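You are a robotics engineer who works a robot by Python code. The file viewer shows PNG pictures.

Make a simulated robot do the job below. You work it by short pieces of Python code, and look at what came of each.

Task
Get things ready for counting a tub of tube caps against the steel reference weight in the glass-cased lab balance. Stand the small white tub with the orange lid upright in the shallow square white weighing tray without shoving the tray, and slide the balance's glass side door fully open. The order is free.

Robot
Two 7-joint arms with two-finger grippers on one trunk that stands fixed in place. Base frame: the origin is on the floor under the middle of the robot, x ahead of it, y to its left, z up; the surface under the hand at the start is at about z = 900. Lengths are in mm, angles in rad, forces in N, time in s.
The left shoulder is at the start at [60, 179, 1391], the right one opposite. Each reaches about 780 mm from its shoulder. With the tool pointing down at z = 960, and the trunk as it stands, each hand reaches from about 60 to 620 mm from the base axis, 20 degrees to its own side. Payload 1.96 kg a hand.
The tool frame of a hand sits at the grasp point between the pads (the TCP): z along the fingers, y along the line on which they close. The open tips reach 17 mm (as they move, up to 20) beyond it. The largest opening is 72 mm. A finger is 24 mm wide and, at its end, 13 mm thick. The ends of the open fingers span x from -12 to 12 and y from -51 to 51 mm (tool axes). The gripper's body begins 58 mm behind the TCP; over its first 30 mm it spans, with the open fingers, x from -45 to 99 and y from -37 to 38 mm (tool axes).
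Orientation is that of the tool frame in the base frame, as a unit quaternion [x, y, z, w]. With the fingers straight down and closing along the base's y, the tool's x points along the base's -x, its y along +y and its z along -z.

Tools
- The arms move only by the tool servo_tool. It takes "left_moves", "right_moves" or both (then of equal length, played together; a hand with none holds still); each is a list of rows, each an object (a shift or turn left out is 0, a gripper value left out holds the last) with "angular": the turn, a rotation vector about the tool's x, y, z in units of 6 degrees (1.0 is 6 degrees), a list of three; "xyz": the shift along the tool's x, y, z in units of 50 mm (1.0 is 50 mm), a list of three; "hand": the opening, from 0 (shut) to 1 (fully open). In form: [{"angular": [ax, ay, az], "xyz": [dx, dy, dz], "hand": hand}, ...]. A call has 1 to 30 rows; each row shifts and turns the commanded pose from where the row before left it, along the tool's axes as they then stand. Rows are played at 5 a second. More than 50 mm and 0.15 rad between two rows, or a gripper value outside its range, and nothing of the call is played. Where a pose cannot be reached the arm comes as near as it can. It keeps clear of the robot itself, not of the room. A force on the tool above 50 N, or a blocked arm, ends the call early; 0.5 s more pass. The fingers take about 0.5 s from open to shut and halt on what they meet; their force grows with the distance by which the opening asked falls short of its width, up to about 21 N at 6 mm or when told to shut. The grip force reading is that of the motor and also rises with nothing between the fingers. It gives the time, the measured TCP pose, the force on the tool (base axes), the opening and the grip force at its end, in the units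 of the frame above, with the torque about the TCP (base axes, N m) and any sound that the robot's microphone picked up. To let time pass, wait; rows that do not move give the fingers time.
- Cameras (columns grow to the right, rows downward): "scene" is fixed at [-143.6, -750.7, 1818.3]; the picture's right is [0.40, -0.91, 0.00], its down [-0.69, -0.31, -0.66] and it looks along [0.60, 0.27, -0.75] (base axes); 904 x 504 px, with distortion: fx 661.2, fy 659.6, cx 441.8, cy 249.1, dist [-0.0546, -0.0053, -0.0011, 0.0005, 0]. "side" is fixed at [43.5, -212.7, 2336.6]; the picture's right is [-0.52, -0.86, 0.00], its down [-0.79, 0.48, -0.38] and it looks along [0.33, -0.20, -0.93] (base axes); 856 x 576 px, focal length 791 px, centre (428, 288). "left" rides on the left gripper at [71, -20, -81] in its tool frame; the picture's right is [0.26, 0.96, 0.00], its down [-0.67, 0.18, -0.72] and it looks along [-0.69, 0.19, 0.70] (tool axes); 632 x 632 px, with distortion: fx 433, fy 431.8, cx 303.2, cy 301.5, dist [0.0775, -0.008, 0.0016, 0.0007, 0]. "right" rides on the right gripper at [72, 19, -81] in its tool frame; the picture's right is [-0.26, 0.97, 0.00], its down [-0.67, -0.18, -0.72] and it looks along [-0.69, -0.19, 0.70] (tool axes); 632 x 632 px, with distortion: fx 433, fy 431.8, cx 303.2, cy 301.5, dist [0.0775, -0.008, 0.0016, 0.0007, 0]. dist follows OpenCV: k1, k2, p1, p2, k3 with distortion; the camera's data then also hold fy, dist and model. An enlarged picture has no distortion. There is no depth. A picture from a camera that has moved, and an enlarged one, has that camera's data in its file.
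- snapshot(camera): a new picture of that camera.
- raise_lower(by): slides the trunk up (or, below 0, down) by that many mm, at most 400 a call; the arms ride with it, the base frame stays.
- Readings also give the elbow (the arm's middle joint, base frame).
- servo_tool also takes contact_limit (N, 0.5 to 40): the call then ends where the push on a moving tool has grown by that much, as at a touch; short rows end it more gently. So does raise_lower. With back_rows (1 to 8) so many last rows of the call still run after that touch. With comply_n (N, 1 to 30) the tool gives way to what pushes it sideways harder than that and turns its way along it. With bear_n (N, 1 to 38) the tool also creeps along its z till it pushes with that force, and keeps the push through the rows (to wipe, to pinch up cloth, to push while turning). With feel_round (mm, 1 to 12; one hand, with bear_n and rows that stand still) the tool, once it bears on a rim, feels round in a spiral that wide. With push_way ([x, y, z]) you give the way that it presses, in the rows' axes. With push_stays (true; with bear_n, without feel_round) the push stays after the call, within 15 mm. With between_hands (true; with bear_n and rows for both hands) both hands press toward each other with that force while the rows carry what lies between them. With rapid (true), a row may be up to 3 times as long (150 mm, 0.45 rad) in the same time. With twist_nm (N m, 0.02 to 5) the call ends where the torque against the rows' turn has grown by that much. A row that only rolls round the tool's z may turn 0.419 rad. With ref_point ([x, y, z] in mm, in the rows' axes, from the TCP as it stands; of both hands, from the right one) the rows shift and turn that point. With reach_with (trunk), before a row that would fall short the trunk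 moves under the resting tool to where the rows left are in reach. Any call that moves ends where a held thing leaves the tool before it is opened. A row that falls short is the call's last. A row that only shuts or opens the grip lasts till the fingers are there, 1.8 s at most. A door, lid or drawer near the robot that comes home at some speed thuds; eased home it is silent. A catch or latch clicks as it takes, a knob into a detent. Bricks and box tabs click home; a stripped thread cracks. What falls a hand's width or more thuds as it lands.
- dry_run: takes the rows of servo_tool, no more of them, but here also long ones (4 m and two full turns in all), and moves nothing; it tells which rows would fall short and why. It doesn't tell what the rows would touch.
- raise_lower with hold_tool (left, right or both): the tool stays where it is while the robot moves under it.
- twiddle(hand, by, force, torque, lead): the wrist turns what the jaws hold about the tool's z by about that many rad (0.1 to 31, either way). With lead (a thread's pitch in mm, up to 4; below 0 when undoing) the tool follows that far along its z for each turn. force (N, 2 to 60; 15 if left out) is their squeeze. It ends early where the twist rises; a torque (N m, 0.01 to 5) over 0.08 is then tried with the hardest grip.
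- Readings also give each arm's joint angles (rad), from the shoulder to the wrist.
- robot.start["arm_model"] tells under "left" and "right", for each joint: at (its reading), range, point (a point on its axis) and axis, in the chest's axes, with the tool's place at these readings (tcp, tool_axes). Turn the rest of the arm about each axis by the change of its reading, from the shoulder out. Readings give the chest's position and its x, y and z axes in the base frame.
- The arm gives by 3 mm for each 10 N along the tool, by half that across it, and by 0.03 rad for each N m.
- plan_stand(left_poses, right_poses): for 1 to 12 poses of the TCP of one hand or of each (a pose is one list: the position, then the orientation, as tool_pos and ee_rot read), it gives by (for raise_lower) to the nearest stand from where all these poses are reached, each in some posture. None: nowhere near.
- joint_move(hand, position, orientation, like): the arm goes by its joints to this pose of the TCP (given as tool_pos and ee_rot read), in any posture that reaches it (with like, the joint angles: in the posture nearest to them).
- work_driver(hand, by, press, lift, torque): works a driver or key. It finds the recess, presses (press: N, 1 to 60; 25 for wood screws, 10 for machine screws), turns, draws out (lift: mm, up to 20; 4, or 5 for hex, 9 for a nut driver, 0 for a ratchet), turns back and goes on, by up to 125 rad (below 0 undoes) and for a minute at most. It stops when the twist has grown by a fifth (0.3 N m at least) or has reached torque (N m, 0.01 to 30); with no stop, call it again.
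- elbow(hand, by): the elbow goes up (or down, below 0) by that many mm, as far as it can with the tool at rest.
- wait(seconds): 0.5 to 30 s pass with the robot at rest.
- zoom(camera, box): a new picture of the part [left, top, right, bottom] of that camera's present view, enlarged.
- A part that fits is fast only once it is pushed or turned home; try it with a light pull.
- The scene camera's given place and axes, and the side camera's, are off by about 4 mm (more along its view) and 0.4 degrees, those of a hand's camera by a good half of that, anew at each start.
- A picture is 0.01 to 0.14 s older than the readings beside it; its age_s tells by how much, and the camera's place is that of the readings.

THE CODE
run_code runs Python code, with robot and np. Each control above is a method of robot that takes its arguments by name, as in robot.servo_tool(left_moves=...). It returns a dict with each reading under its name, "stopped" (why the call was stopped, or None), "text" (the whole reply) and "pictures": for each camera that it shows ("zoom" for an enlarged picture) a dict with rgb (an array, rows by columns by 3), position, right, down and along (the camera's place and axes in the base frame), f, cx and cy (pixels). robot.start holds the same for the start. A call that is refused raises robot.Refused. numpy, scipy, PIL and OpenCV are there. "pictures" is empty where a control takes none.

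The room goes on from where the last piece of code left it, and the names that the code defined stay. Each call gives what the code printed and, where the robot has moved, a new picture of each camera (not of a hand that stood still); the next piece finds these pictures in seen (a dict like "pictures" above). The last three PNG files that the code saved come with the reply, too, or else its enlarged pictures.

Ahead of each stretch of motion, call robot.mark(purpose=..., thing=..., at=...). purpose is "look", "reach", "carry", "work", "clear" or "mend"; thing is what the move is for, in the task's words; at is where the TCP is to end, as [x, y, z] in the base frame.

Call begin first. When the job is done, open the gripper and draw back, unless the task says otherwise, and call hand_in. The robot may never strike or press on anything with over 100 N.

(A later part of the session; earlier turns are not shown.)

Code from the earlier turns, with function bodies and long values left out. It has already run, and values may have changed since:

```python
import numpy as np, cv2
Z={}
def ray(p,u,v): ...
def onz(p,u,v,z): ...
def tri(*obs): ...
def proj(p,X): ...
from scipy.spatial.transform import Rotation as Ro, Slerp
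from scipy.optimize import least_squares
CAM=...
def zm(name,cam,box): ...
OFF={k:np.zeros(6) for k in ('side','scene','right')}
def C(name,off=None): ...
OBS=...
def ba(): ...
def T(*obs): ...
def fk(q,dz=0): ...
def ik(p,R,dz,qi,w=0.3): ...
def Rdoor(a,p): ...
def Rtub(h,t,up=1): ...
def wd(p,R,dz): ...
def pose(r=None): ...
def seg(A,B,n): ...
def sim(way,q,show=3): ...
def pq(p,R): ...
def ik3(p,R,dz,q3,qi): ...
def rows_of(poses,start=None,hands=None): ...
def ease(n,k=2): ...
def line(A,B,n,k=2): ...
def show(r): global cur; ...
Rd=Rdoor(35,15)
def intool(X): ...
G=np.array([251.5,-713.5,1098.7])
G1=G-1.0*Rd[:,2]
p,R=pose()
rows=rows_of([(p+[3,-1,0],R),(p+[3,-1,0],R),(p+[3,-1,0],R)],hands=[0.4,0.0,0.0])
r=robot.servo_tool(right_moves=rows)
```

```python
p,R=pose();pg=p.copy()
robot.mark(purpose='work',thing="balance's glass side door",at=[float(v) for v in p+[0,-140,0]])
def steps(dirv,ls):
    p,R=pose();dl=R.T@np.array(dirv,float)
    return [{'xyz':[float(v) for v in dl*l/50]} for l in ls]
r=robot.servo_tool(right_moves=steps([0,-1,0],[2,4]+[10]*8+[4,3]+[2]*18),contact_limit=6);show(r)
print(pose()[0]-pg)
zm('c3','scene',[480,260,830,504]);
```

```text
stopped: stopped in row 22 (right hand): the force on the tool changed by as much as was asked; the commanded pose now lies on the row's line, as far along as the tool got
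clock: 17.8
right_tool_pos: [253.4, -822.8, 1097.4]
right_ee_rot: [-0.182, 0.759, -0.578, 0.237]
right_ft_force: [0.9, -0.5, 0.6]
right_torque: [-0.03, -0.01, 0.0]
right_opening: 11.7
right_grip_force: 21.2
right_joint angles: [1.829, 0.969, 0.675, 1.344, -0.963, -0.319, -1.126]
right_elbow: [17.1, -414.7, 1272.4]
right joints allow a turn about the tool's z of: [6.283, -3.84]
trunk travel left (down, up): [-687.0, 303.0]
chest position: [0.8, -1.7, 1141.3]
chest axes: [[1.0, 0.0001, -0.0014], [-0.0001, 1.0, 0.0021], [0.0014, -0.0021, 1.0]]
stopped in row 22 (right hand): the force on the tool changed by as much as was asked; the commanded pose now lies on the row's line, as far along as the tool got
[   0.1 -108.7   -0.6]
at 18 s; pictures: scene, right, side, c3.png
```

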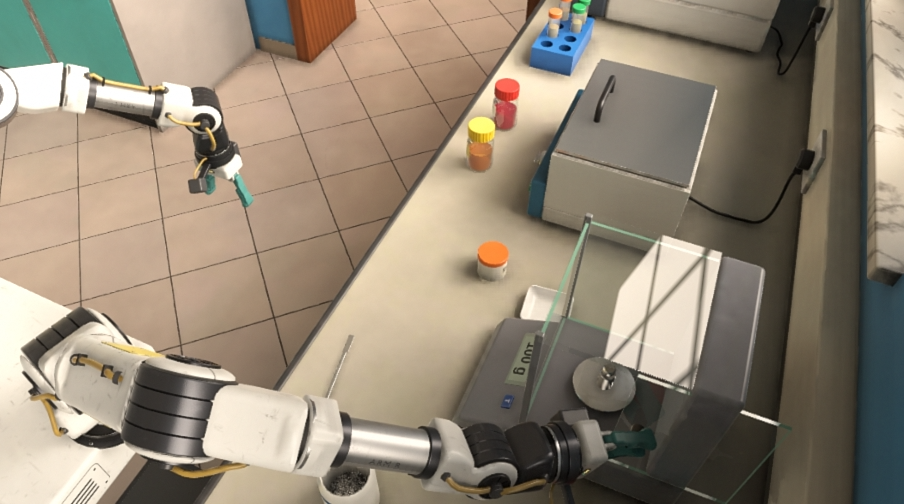

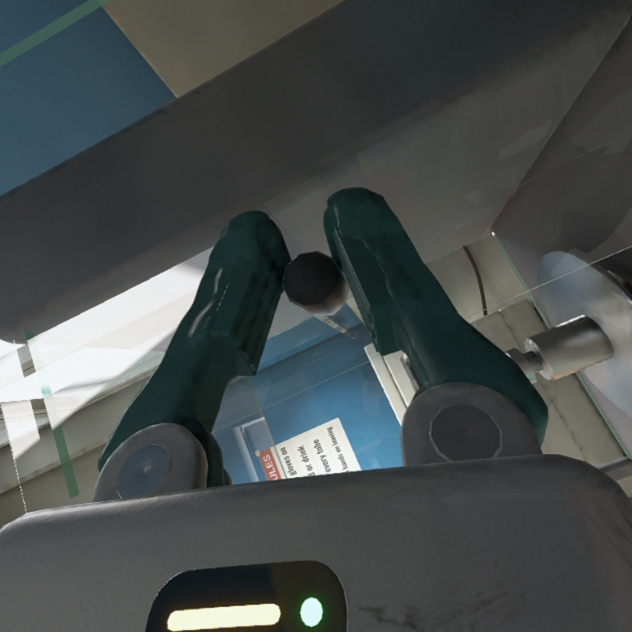

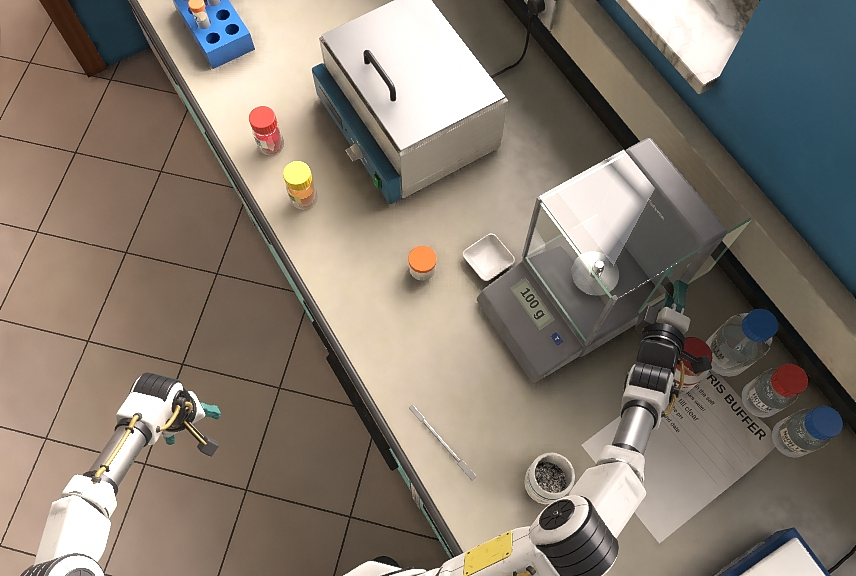

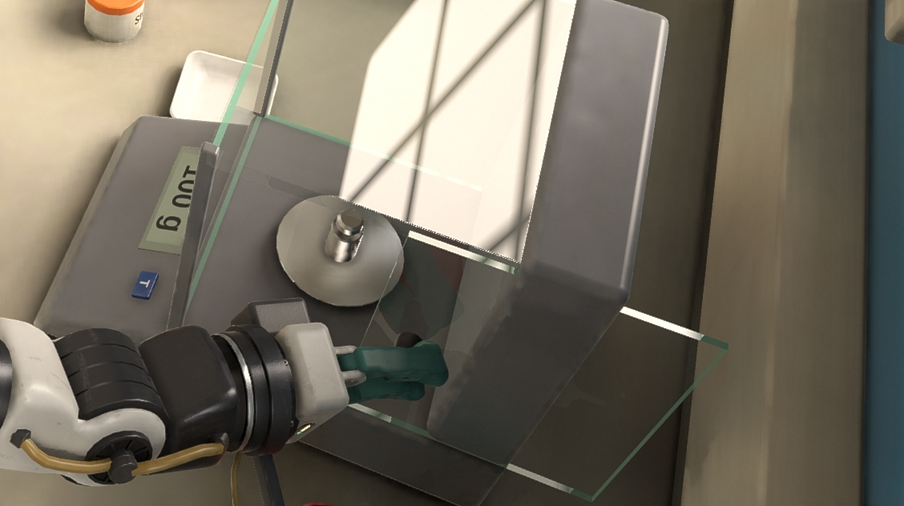

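```python
zm('h4a','right',[180,150,460,430]);zm('s4','side',[620,200,790,340]);zm('c4','scene',[620,360,820,504])
print('top rear before',onz(C('c'),571,316,1199),'now',onz(C('c3'),729,346,1199))
print('top front before',onz(C('k'),582,98,1199),'now',onz(C('c3'),409,234,1199))
print('T now',onz(C('c3'),149,285,964.8))
print(proj(C('h4a'),[[254.6,-714.9-t,1098.2] for t in (104,106,108,110)]),proj(C('h3a'),[254.6,-714.9,1098.2]))
```

```text
top rear before [ 277.469 -853.783 1199.   ] now [ 276.434 -959.269 1199.   ]
top front before [ 275.55  -691.066 1199.   ] now [ 275.466 -797.938 1199.   ]
T now [ 317.672 -654.548  964.8  ]
[[304.831 304.927]
 [297.523 288.958]
 [290.274 273.12 ]
 [283.084 257.41 ]] [[288.879 268.968]]
at 18 s; pictures: h4a.png, s4.png, c4.png
```

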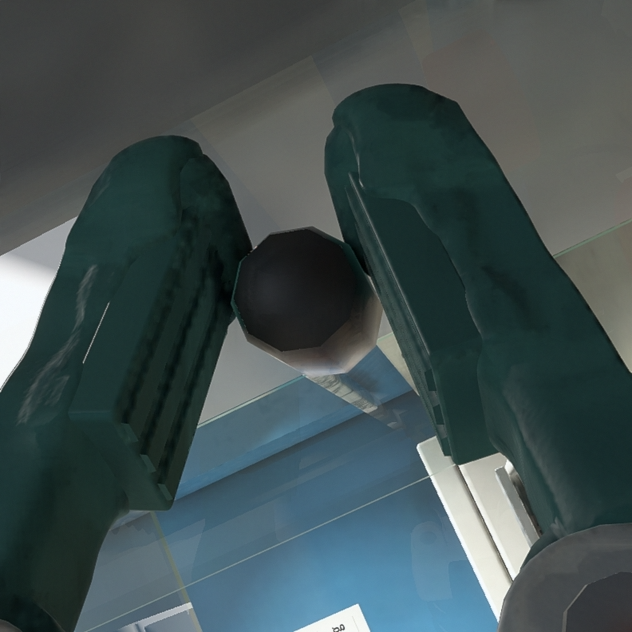

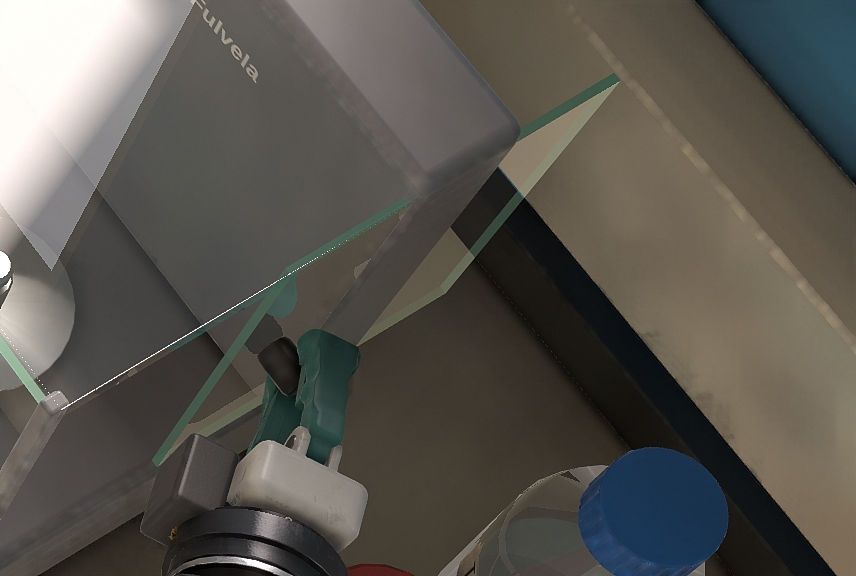

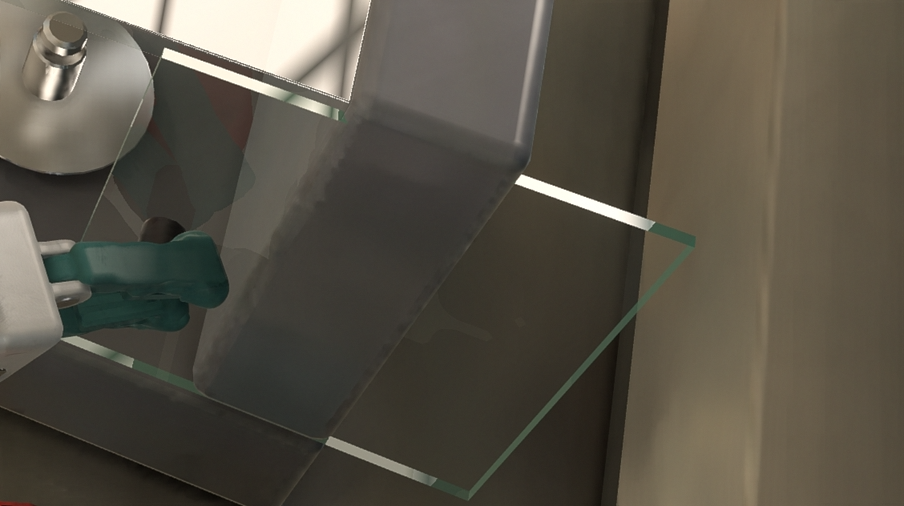

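```python
p,R=pose()
robot.mark(purpose='work',thing="balance's glass side door",at=[float(v) for v in p+[0,-3,0]])
r=robot.servo_tool(right_moves=steps([0,-1,0],[1.2,1.2,0.8,0,0]),contact_limit=14);show(r)
print(pose()[0]-pg)
zm('h5a','right',[180,150,460,430]);zm('c5','scene',[620,360,820,504]);zm('j5','side',[470,260,610,354])
def shift(n0,n1,box,m=25):
    l,t,r_,b_=box
    A=cv2.cvtColor(Z[n0]['rgb'],cv2.COLOR_RGB2GRAY)[t:b_,l:r_];B=cv2.cvtColor(Z[n1]['rgb'],cv2.COLOR_RGB2GRAY)[t-m:b_+m,l-m:r_+m]
    res=cv2.matchTemplate(B,A,cv2.TM_CCOEFF_NORMED);_,v,_,loc=cv2.minMaxLoc(res);return loc[0]-m,loc[1]-m,round(v,2)
print('door corner px',shift('c4','c5',[668,222,712,275]),'balance px',shift('j','j5',[280,150,480,400]))
```

```text
stopped: None
clock: 19.0
right_tool_pos: [254.4, -823.8, 1097.9]
right_ee_rot: [-0.183, 0.76, -0.576, 0.238]
right_ft_force: [0.0, 4.4, 1.1]
right_mean force: [-0.77, 4.29, 0.21]
right_torque: [0.09, 0.03, 0.06]
right_opening: 11.0
right_grip_force: 20.8
right_joint angles: [1.831, 0.977, 0.682, 1.332, -0.986, -0.311, -1.112]
right_elbow: [19.2, -413.5, 1269.8]
right joints allow a turn about the tool's z of: [6.283, -3.84]
trunk travel left (down, up): [-687.0, 303.0]
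chest position: [0.9, -1.5, 1141.9]
chest axes: [[1.0, 0.0, -0.0013], [0.0, 1.0, 0.0015], [0.0013, -0.0015, 1.0]]
[   1.1 -109.7   -0.1]
door corner px (2, 1, 0.97) balance px (0, 0, 0.99)
at 19 s; pictures: scene, side, h5a.png, c5.png, j5.png
```

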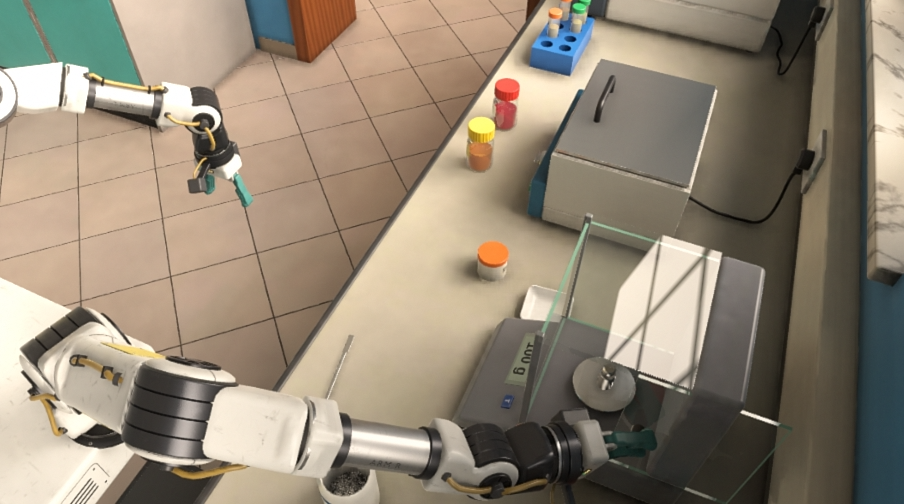

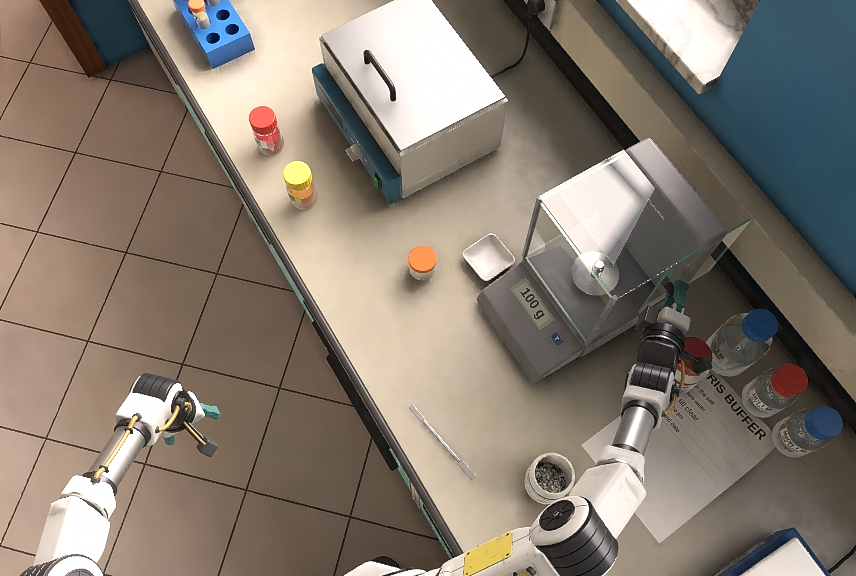

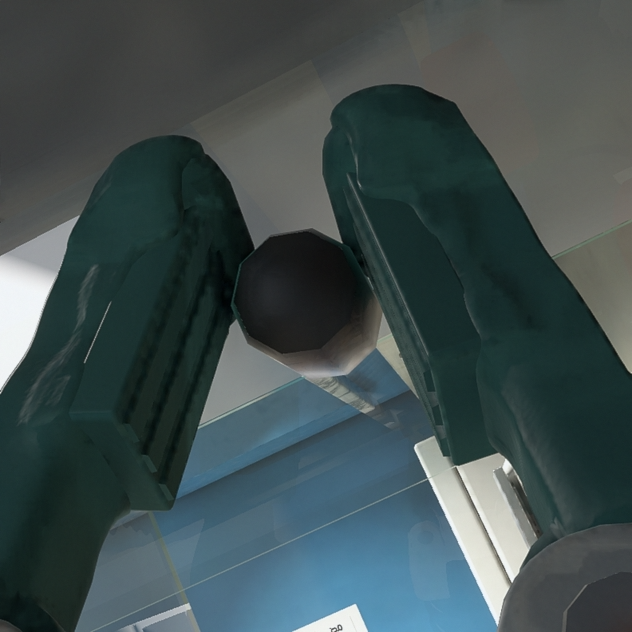

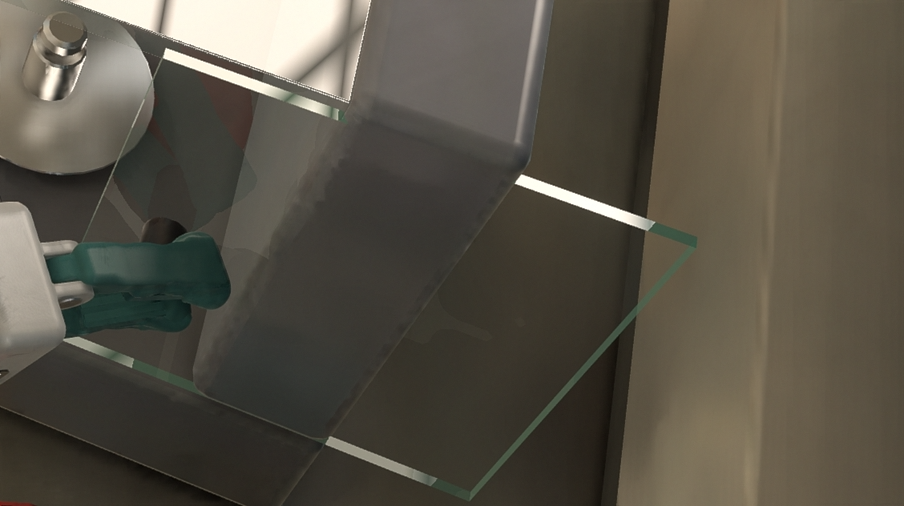

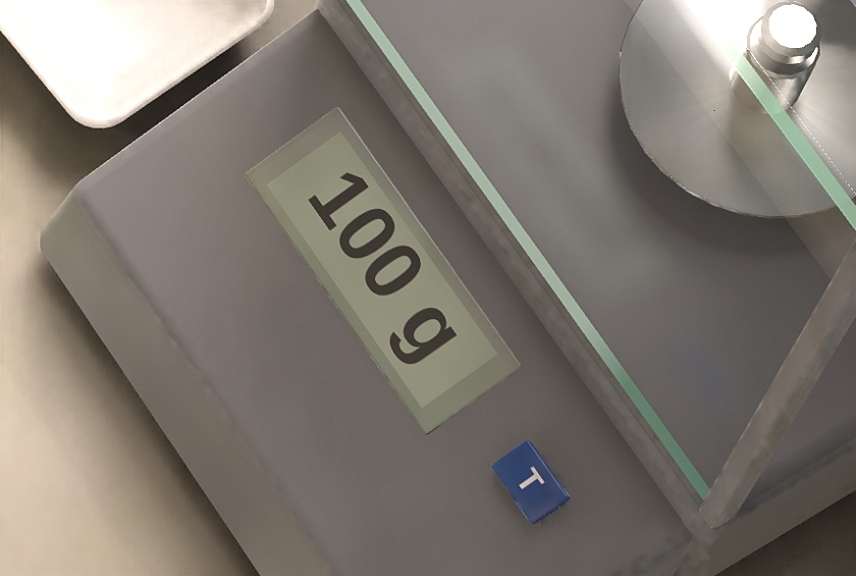

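```python
r=robot.servo_tool(right_moves=steps([0,-1,0],[1.2,1.2,1.2,1.0,0,0]),contact_limit=11);show(r)
print(pose()[0]-pg)
zm('h6a','right',[180,150,460,430]);zm('c6','scene',[620,360,820,504]);zm('j6','side',[470,260,610,354])
print('door corner px',shift('c4','c6',[668,222,712,275]),'balance px',shift('j','j6',[280,150,480,400]))
```

```text
stopped: None
clock: 20.4
right_tool_pos: [254.2, -825.0, 1096.2]
right_ee_rot: [-0.185, 0.76, -0.575, 0.238]
right_ft_force: [-1.2, 13.6, 0.0]
right_mean force: [-1.13, 13.46, -0.33]
right_torque: [0.01, 0.05, 0.14]
right_opening: 10.2
right_grip_force: 21.5
right_joint angles: [1.834, 0.995, 0.696, 1.312, -1.033, -0.297, -1.082]
right_elbow: [18.6, -417.0, 1268.0]
right joints allow a turn about the tool's z of: [6.283, -3.84]
trunk travel left (down, up): [-687.0, 303.0]
chest position: [0.9, -0.2, 1140.8]
chest axes: [[1.0, 0.0002, -0.0014], [-0.0002, 1.0, 0.0002], [0.0014, -0.0002, 1.0]]
[   0.9 -110.9   -1.8]
door corner px (2, 1, 0.97) balance px (0, 0, 0.99)
at 20 s; pictures: scene, side, h6a.png, c6.png, j6.png
```

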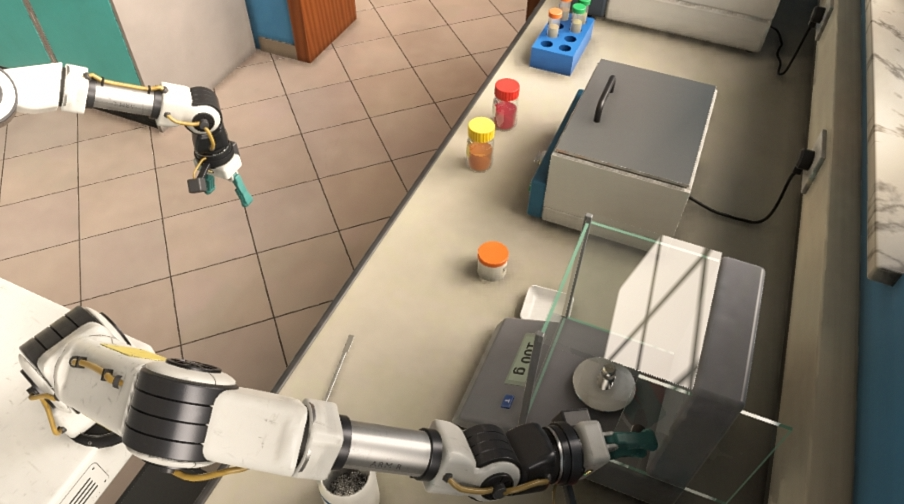

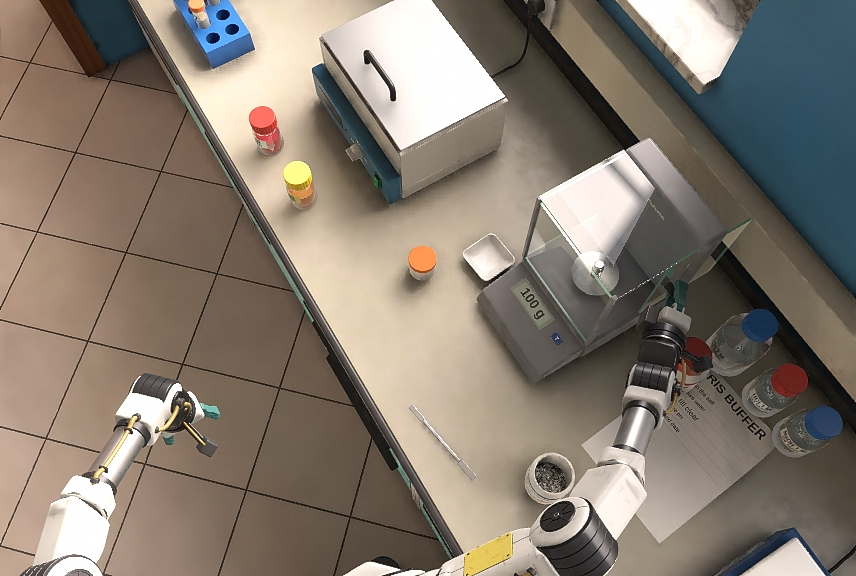

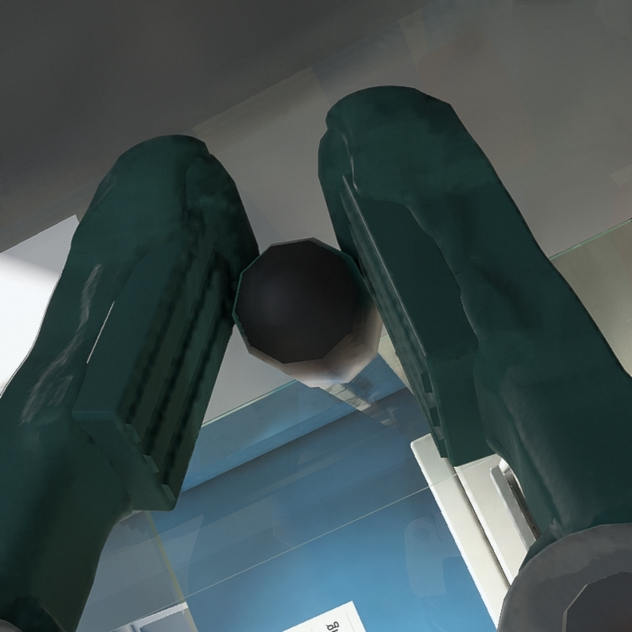

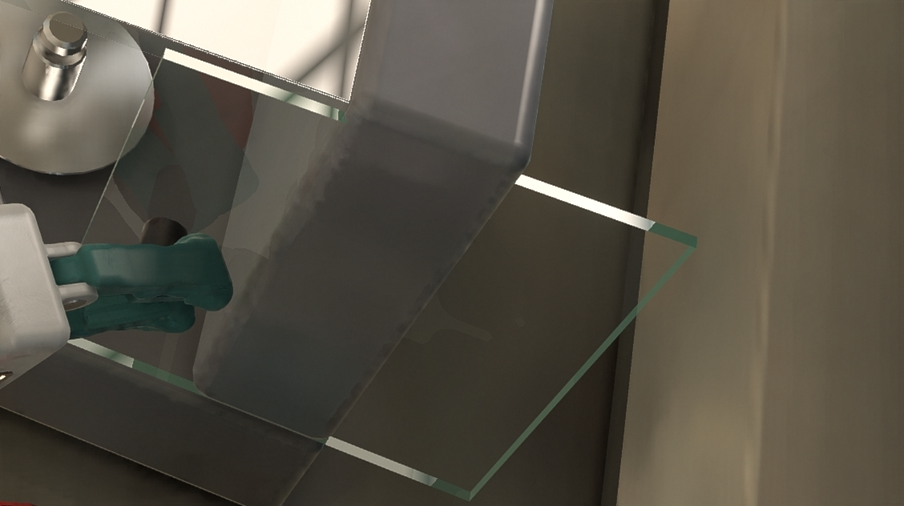

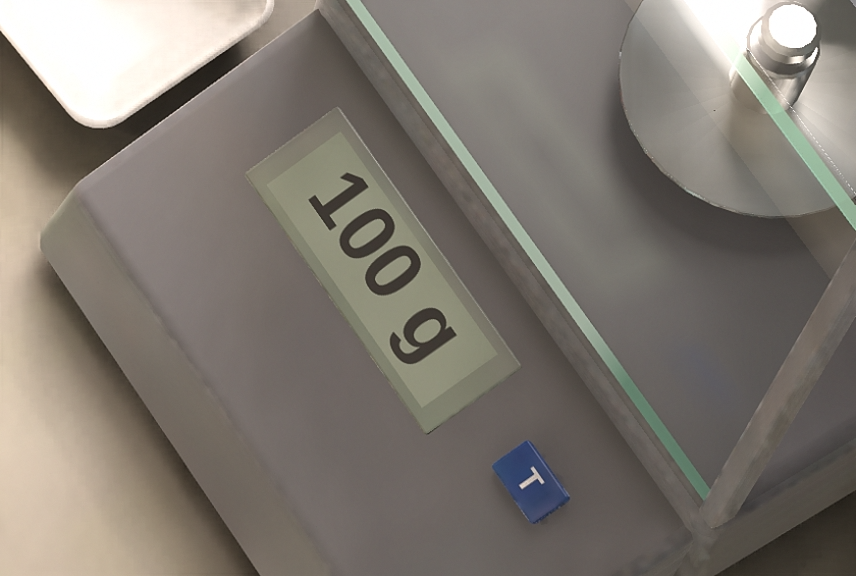

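```python
from scipy.interpolate import CubicSpline, PchipInterpolator
Rt=Rtub(-65,42)
p,R=pose()
h=robot.snapshot(camera='right')['pictures']['right']
CT=dict(pos=R.T@(h['position']-p),right=R.T@h['right'],down=R.T@h['down'],along=R.T@h['along'])
def camat(p,R):
    Z['tmp']={**h,'position':np.array(p)+R@CT['pos'],'right':R@CT['right'],'down':R@CT['down'],'along':R@CT['along']};CAM['tmp']='right';return C('tmp')
trayc=[onz(C('a'),u,v,918) for u,v in [(445,268),(620,145),(762,308),(585,434)]]
print(np.round(trayc,1))
for pp in ([560,-520,1030],[565,-530,1030],[570,-525,1040],[575,-525,1020]):
    print(pp,proj(camat(pp,Rt),trayc+[[588,-527.6,950]]).round().tolist())
def handpts(op):
    w=op*36+15
    pts=[(x,y,z) for x in(-12,12) for y in(-w,w) for z in (20,-20)]
    pts+=[(x,y,z) for x in(-47,0,50,99) for y in(-38,38) for z in (-58,-110)]
    pts+=[(50*np.cos(t),50*np.sin(t),z) for t in np.arange(8)*np.pi/4 for z in (-100,-150,-200)]
    return np.array(pts,float)
BOX={'case':([271,-912,900],[484,-680,1213]),'front':([271,-680,900],[484,-585,980]),'tris':([113,-868,900],[205,-776,1015]),'bot':([93,-972,900],[182,-884,1075]),'pot':([30,-600,900],[130,-490,1010]),'tub':([561,-555,900],[615,-500,950])}
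def clear(poses,hands):
    out={}
    for k,(lo,hi) in BOX.items():
        ds=[]
        for (p,R),op in zip(poses,hands):
            X=handpts(op)@R.T+p;ds.append(np.linalg.norm(np.maximum(0,np.maximum(np.array(lo)-X,X-np.array(hi))),axis=1).min())
        out[k]=np.round(ds).astype(int).tolist()
    return out
pc=p+[0,-4,1]   # commanded pose lies about 4 mm beyond, by the press
W=np.array([pc,[228,-786,1107],[213,-700,1114],[250,-605,1112],[400,-552,1085],[567,-527,1032]])
s=np.r_[0,np.cumsum(np.linalg.norm(np.diff(W,axis=0),axis=1))];cs=CubicSpline(s,W,bc_type='natural')
rf=PchipInterpolator(s,[0,0,.18,.45,.78,1]);sl=Slerp([0,1],Ro.from_matrix([R,Rt]))
n=22;ss=ease(n,4)*s[-1]
poses=[(cs(t),sl(min(1,max(0,float(rf(t))))).as_matrix()) for t in ss]
hands=list(np.interp(ss,[0,s[3],s[-1]-40],[.5,.5,1]))
for k,v in clear(poses,hands).items():print(k,v)
rows=rows_of([(pc+[0,1.5,0],R),(pc+[0,2,0],R),(pc+[0,2,0],R)]+poses,start=(pc,R),hands=[.5,.5,.5]+hands)
print(max(np.linalg.norm(r['angular'])*np.radians(6) for r in rows),max(np.linalg.norm(r['xyz'])*50 for r in rows))
print([x[0].round().tolist() for x in poses[:6]])
print(robot.dry_run(right_moves=rows+rows_of([([588,-527,944],Rt),([565,-590,985],Rt),([539,-652,944],Rt)],start=poses[-1]))['text'])
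```

```text
[[ 567.6 -607.5  918. ]
 [ 575.3 -679.6  918. ]
 [ 503.  -686.9  918. ]
 [ 495.6 -614.7  918. ]]
[560, -520, 1030] [[381.0, 82.0], [409.0, -96.0], [593.0, -102.0], [549.0, 91.0], [286.0, 236.0]]
[565, -530, 1030] [[385.0, 107.0], [413.0, -69.0], [597.0, -72.0], [553.0, 117.0], [291.0, 261.0]]
[570, -525, 1040] [[398.0, 105.0], [426.0, -63.0], [603.0, -66.0], [560.0, 115.0], [309.0, 253.0]]
[575, -525, 1020] [[411.0, 91.0], [443.0, -99.0], [645.0, -106.0], [594.0, 100.0], [313.0, 254.0]]
case [0, 6, 16, 26, 31, 29, 22, 26, 40, 65, 68, 77, 73, 77, 81, 85, 90, 95, 101, 111, 118, 120]
front [120, 119, 118, 121, 121, 110, 106, 103, 99, 92, 87, 83, 79, 74, 69, 64, 58, 52, 48, 50, 55, 58]
tris [45, 48, 52, 57, 63, 79, 104, 130, 155, 176, 194, 211, 229, 248, 268, 289, 312, 335, 354, 370, 380, 386]
bot [61, 72, 88, 105, 130, 160, 191, 219, 244, 265, 279, 293, 309, 328, 350, 374, 400, 423, 441, 455, 465, 470]
pot [101, 98, 95, 95, 95, 93, 96, 104, 114, 124, 139, 158, 182, 207, 233, 259, 286, 312, 334, 350, 361, 367]
tub [382, 383, 386, 388, 390, 391, 380, 363, 339, 312, 282, 251, 219, 186, 156, 128, 103, 85, 74, 67, 62, 59]
0.15220168724541494 34.39225111917583
[[251.0, -824.0, 1099.0], [244.0, -813.0, 1101.0], [234.0, -797.0, 1105.0], [223.0, -774.0, 1109.0], [215.0, -743.0, 1112.0], [213.0, -711.0, 1114.0]]
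every row is in reach
at 20 s; pictures: scene, side
```

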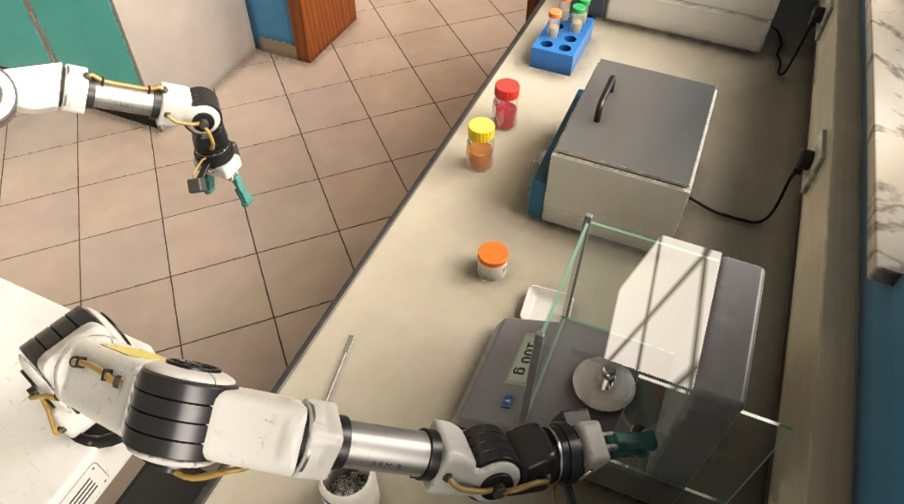

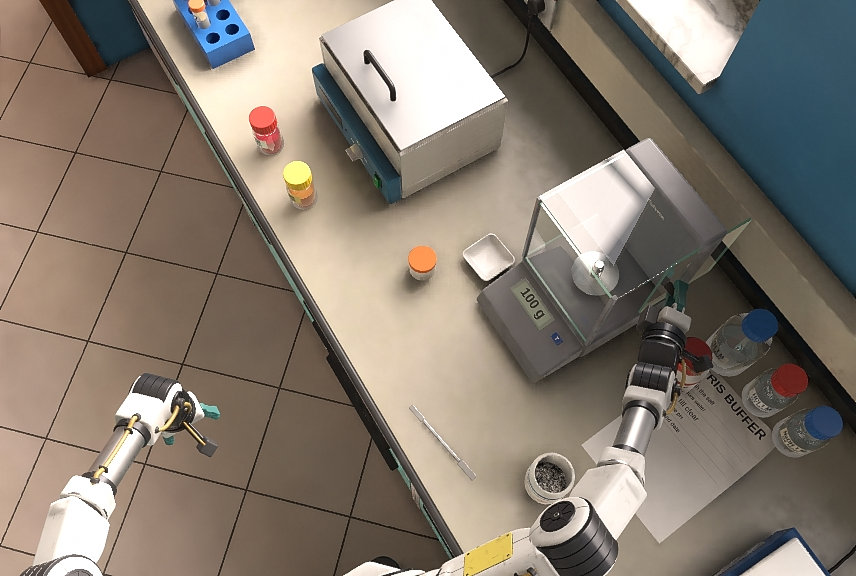

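```python
p,R=pose()
back=p-55*R[:,2]
robot.mark(purpose='clear',thing="balance's glass side door",at=[float(v) for v in back])
pc=p+[0,-4,1]
ps=[(pc+[0,1,0],R),(pc+[0,2,0],R),(pc+[0,2.5,0],R)]
ps+=line(ps[-1],(back,R),5,k=2)
r=robot.servo_tool(right_moves=rows_of(ps,start=(pc,R),hands=[.55]*len(ps)));show(r)
zm('c7','scene',[620,360,820,504])
print('door corner px',shift('c4','c7',[668,222,712,275]))
p,R=pose()
W=np.array([p,[207,-695,1115],[250,-603,1112],[400,-552,1085],[570,-527,1032]])
s=np.r_[0,np.cumsum(np.linalg.norm(np.diff(W,axis=0),axis=1))];cs=CubicSpline(s,W,bc_type='natural')
rf=PchipInterpolator(s,[0,.18,.44,.77,1]);sl=Slerp([0,1],Ro.from_matrix([R,Rt]))
n=20;ss=ease(n,3)*s[-1]
poses=[(cs(t),sl(min(1,max(0,float(rf(t))))).as_matrix()) for t in ss]
hands=list(np.interp(ss,[0,s[2],s[-1]-40],[.55,.55,1]))
print({k:min(v) for k,v in clear(poses,hands).items()})
rows=rows_of(poses,hands=hands)
print(max(np.linalg.norm(r['angular'])*np.radians(6) for r in rows),max(np.linalg.norm(r['xyz'])*50 for r in rows))
print(robot.dry_run(right_moves=rows+rows_of([([588,-527,944],Rt),([565,-590,985],Rt),([539,-652,944],Rt)],start=poses[-1]))['text'])
```

```text
stopped: None
clock: 22.5
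right_tool_pos: [221.5, -782.3, 1109.6]
right_ee_rot: [-0.181, 0.758, -0.58, 0.236]
right_ft_force: [0.1, 0.2, 0.4]
right_torque: [-0.01, 0.01, 0.01]
right_opening: 39.6
right_grip_force: 0.0
right_joint angles: [1.934, 0.791, 0.649, 1.606, -0.888, -0.433, -1.15]
right_elbow: [1.8, -385.7, 1314.1]
right joints allow a turn about the tool's z of: [5.411, -2.269]
trunk travel left (down, up): [-687.0, 303.0]
chest position: [1.1, -1.0, 1142.2]
chest axes: [[1.0, 0.0, -0.0012], [0.0, 1.0, 0.0017], [0.0012, -0.0017, 1.0]]
door corner px (2, 1, 0.97)
{'case': 28, 'front': 49, 'tris': 58, 'bot': 103, 'pot': 91, 'tub': 59}
0.14210613853317344 32.755065238858876
every row is in reach
at 23 s; pictures: scene, right, side, c7.png
```

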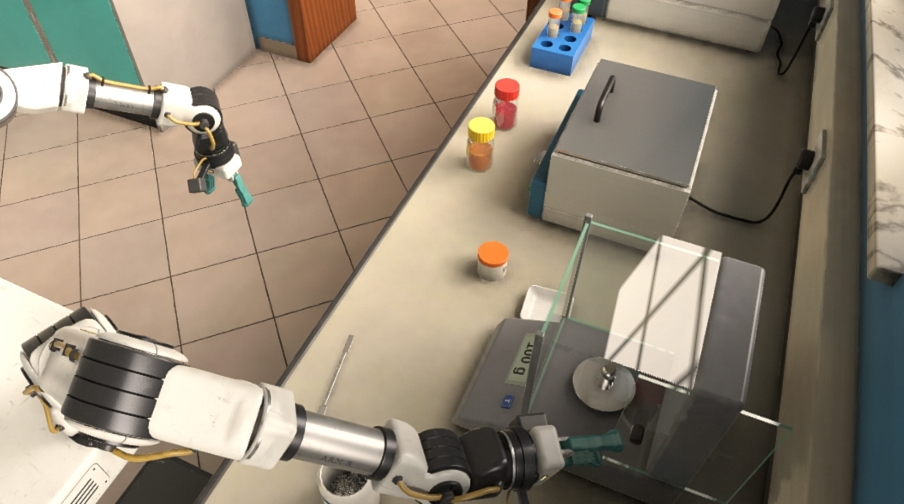

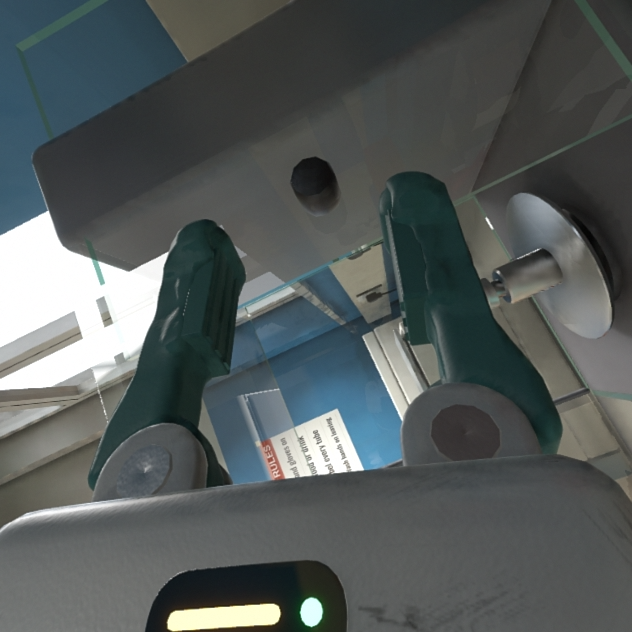

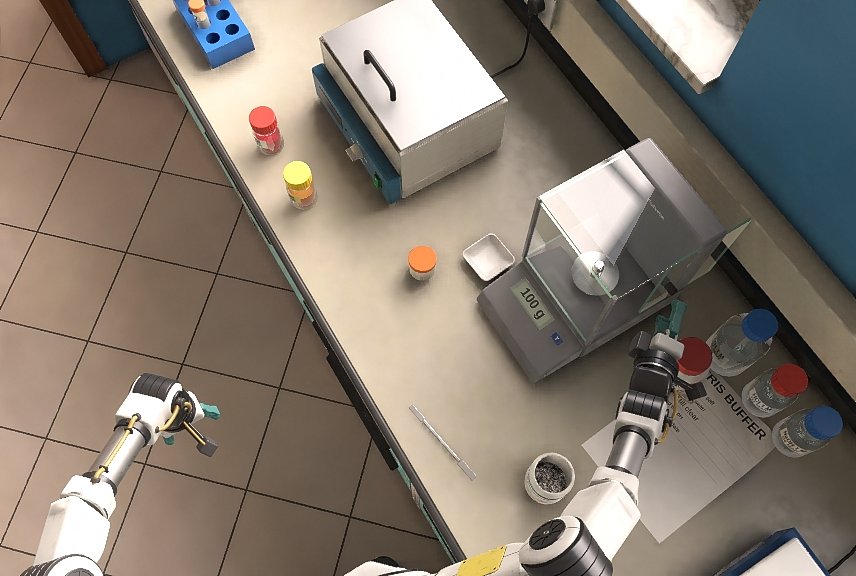

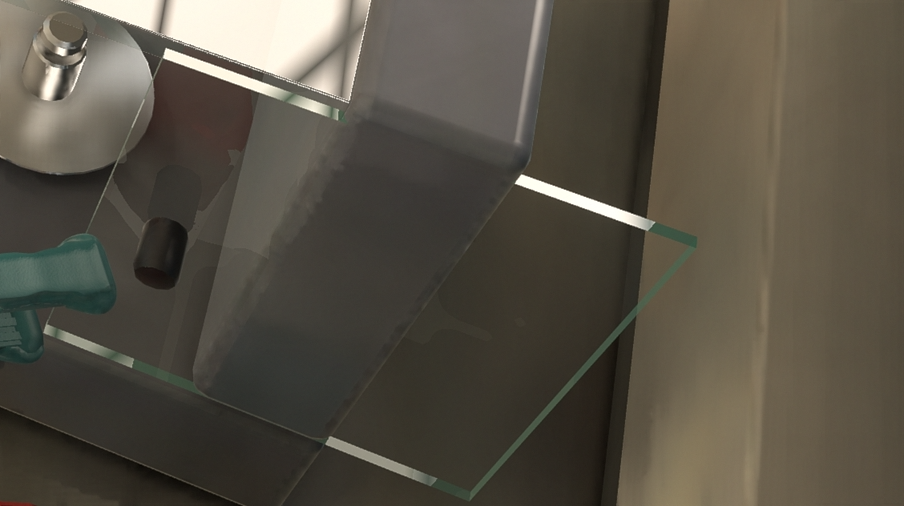

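```python
robot.mark(purpose='reach',thing='small white tub with the orange lid',at=[588.,-527.,944.])
r=robot.servo_tool(right_moves=rows);show(r)
Z['h8']=robot.snapshot(camera='right')['pictures']['right'];CAM['h8']='right'
uv=proj(C('h8'),[588,-527.6,950.])[0];print(uv)
zm('h8a','right',[int(uv[0]-130),int(uv[1]-130),int(uv[0]+130),int(uv[1]+130)])
zm('h8b','right',[352,0,632,280]);
```

```text
stopped: None
clock: 27.1
right_tool_pos: [569.4, -525.1, 1031.0]
right_ee_rot: [0.788, -0.501, 0.302, 0.192]
right_ft_force: [-0.6, -0.7, 0.4]
right_torque: [0.02, 0.03, -0.02]
right_opening: 71.0
right_grip_force: 0.1
right_joint angles: [0.058, 0.932, -0.686, 1.283, 0.096, 0.476, -2.431]
right_elbow: [290.2, -212.9, 1281.1]
right joints allow a turn about the tool's z of: [5.934, -1.222]
trunk travel left (down, up): [-687.0, 303.0]
chest position: [3.8, -0.6, 1140.8]
chest axes: [[1.0, 0.0, -0.0028], [0.0, 1.0, 0.001], [0.0028, -0.001, 1.0]]
[298.599 253.505]
at 27 s; pictures: scene, right, side, h8a.png, h8b.png
```

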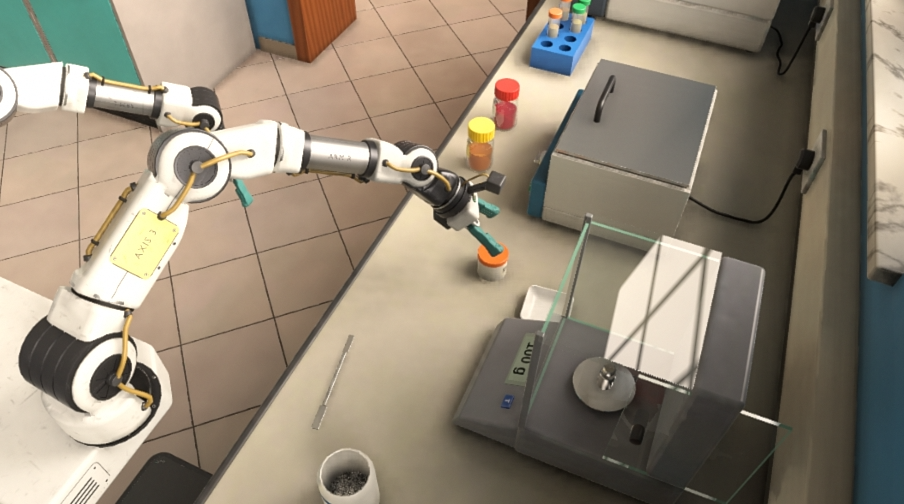

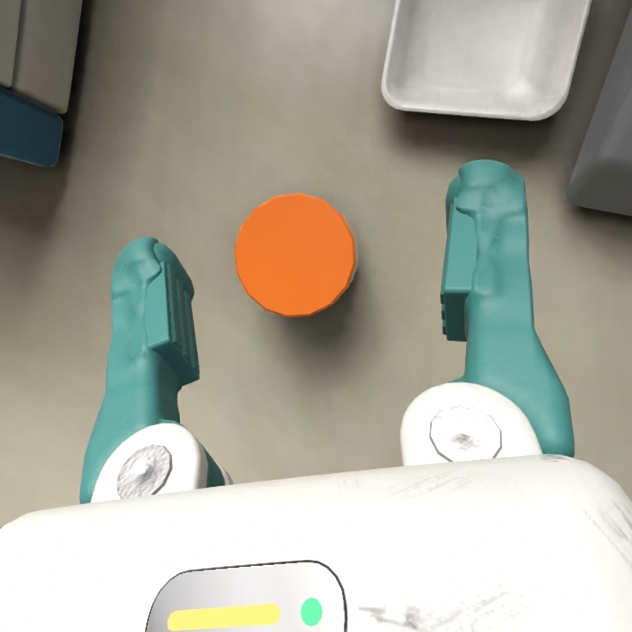

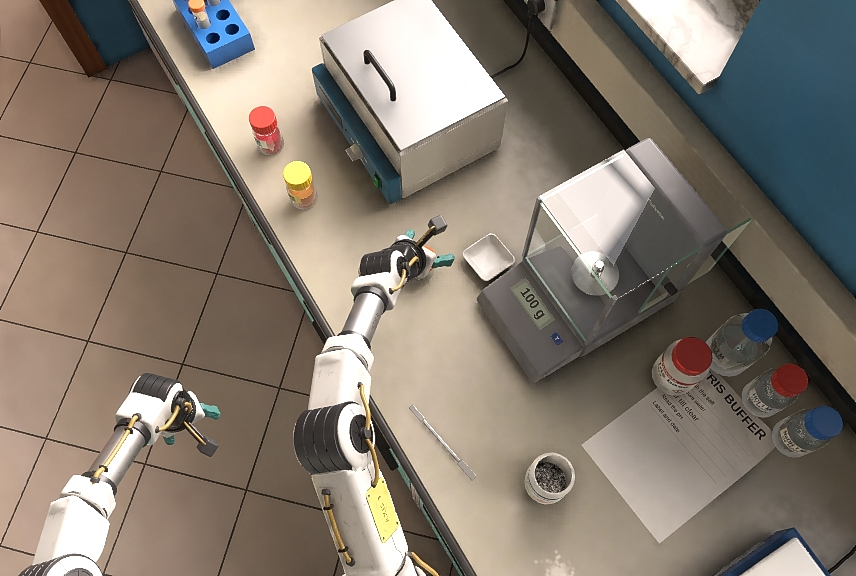

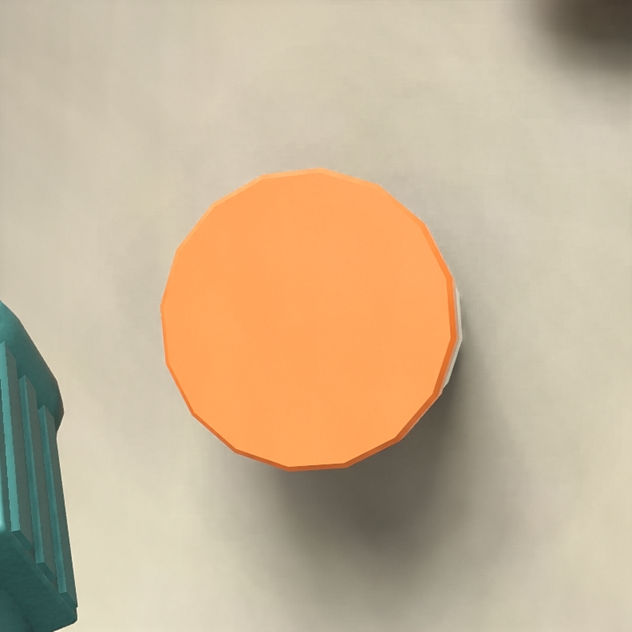

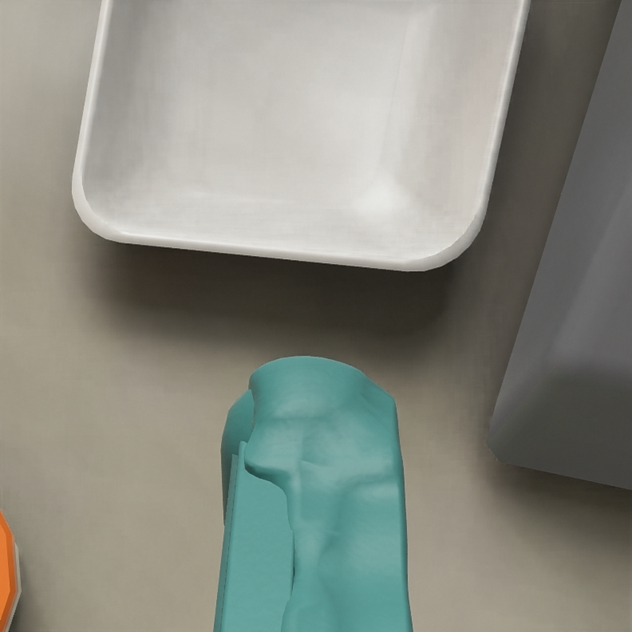

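```python
OBS['lid'].append(('h8a',308,319))
OBS['pegtip'].append(('h2a',302,270))
import io,contextlib
with contextlib.redirect_stdout(io.StringIO()): ba()
print(OFF,T(*OBS['lid']),T(*OBS['sp1']))
print('lid by hand cam',onz(C('h8a'),308,319,950),'dia',np.linalg.norm(onz(C('h8a'),321,168,949)-onz(C('h8a'),290,471,948)))
RIM={'a':[(470,234),(530,194),(595,151),(620,145),(650,159),(700,222),(755,290),(762,308),(745,337),(680,381),(612,427),(585,434),(560,422),(505,353),(451,285),(445,268)],
 'd':[(460,280),(540,300),(600,315),(418,295),(398,358),(377,424),(647,355),(635,400)],
 'g':[(245,238),(275,300),(262,321),(200,335),(140,345),(105,333),(92,314)],
 'h8b':[(100,5),(86,95),(74,180),(86,227),(125,243),(260,257),(400,271),(462,255),(487,210),(508,110),(529,8)]}
def sd(x,n,u,v):
    X=onz(C(n),u,v,x[2])[:2]-x[:2];c_,s_=np.cos(x[4]),np.sin(x[4]);q=np.abs([c_*X[0]+s_*X[1],-s_*X[0]+c_*X[1]])-(x[3]-x[5])
    return np.linalg.norm(np.maximum(q,0))+min(q.max(),0)-x[5]
s=least_squares(lambda x:[sd(x,n,u,v) for n in RIM for u,v in RIM[n]],[535,-647,918,40,0.1,10])
TR=s.x;print('tray',TR,np.degrees(TR[4]));print(s.fun.round(1))
print('floor corners',[onz(C('a'),u,v,901).round(1) for u,v in [(497,299),(588,408)]],onz(C('h8b'),385,195,901))
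print('tub foot',[np.linalg.norm(onz(C(n),u,v,900)[:2]-T(*OBS['lid'])[0][:2]).round(1) for n,u,v in [('a',200,431),('a',150,417),('a',250,411),('d',232,258),('d',185,245),('d',285,242),('g',465,241),('g',420,257)]])
```

```text
{'side': array([ 1.371, -1.918,  1.691, -0.149, -0.162,  0.073]), 'scene': array([ 0.81 , -0.032, -2.506,  0.473,  0.069,  0.101]), 'right': array([-1.251,  0.685,  2.457, -0.03 , -0.003, -0.181])} (array([ 589. , -527.1,  949.1]), [0.3, 0.2, 1.0, 0.5, 0.3]) (array([ 362.4, -364.9,  901.9]), [0.2, 0.2])
lid by hand cam [ 588.826 -526.807  950.   ] dia 54.56783889481486
tray [ 536.556 -646.412  918.846   39.957    0.079   12.087] 4.523116548266138
[-0.3 -0.2 -0.2 -0.5  0.2 -0.4 -0.7  0.2  1.   0.9  0.9  0.5 -0.2 -0.6 -0.8 -0.6 -0.7 -0.2  0.2 -0.6 -0.9 -1.1  0.2  0.3  0.4 -0.8 -0.   1.8  0.8
 -0.4 -0.5  0.6  0.2 -0.2  1.1  0.9  0.8  0.6  0.3 -0.4 -0.6 -0.8]
floor corners [array([ 556.6, -620.2,  901. ]), array([ 508.9, -624.7,  901. ])] [ 510.763 -628.781  901.   ]
tub foot [np.float64(25.5), np.float64(26.1), np.float64(24.5), np.float64(25.2), np.float64(26.0), np.float64(25.4), np.float64(25.8), np.float64(23.4)]
at 27 s; pictures: none, as the robot has not moved
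```

```python
GT=np.array([589,-527,944.5])
p,R=pose()
W=np.array([p,[585.5,-523,988],GT]);s=np.r_[0,np.cumsum(np.linalg.norm(np.diff(W,axis=0),axis=1))];cs=CubicSpline(s,W,bc_type='natural')
sl=Slerp([0,1],Ro.from_matrix([R,Rt]))
poses=[(cs(t*s[-1]),sl(min(1,2*t)).as_matrix()) for t in ease(7,3)]
robot.mark(purpose='reach',thing='small white tub with the orange lid',at=[float(v) for v in GT])
r=robot.servo_tool(right_moves=rows_of(poses));show(r)
Z['h9']=robot.snapshot(camera='right')['pictures']['right'];CAM['h9']='right'
def lidfit(n,z=None):
    im=Z[n]['rgb'];hsv=cv2.cvtColor(im,cv2.COLOR_RGB2HSV)
    m=((hsv[...,0]>4)&(hsv[...,0]<20)&(hsv[...,1]>130)&(hsv[...,2]>90)).astype(np.uint8)
    cn=max(cv2.findContours(m,cv2.RETR_EXTERNAL,cv2.CHAIN_APPROX_NONE)[0],key=cv2.contourArea)[::4,0]
    cam=C(n);X=np.array([onz(cam,u+.5,v+.5,z)[:2] for u,v in cn])
    s=least_squares(lambda x:np.linalg.norm(X-x[:2],axis=1)-x[2],[*X.mean(0),27],loss='soft_l1',f_scale=.3)
    return s.x
print('lid',lidfit('h8',948.5),lidfit('h9',948.5))
zm('c9','scene',[430,195,610,325]);
```

```text
stopped: None
clock: 29.0
right_tool_pos: [588.5, -528.0, 945.5]
right_ee_rot: [0.787, -0.502, 0.303, 0.192]
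right_ft_force: [0.2, -0.4, 0.5]
right_torque: [0.0, -0.02, -0.02]
right_opening: 71.0
right_grip_force: 0.0
right_joint angles: [0.106, 1.171, -0.648, 1.133, 0.101, 0.403, -2.323]
right_elbow: [316.2, -230.4, 1222.2]
right joints allow a turn about the tool's z of: [5.934, -1.222]
trunk travel left (down, up): [-687.0, 303.0]
chest position: [3.8, -0.5, 1140.8]
chest axes: [[1.0, 0.0, -0.0028], [0.0, 1.0, 0.001], [0.0028, -0.001, 1.0]]
lid [ 589.458 -526.112   26.922] [ 589.23  -526.453   26.692]
at 29 s; pictures: scene, right, side, c9.png
```

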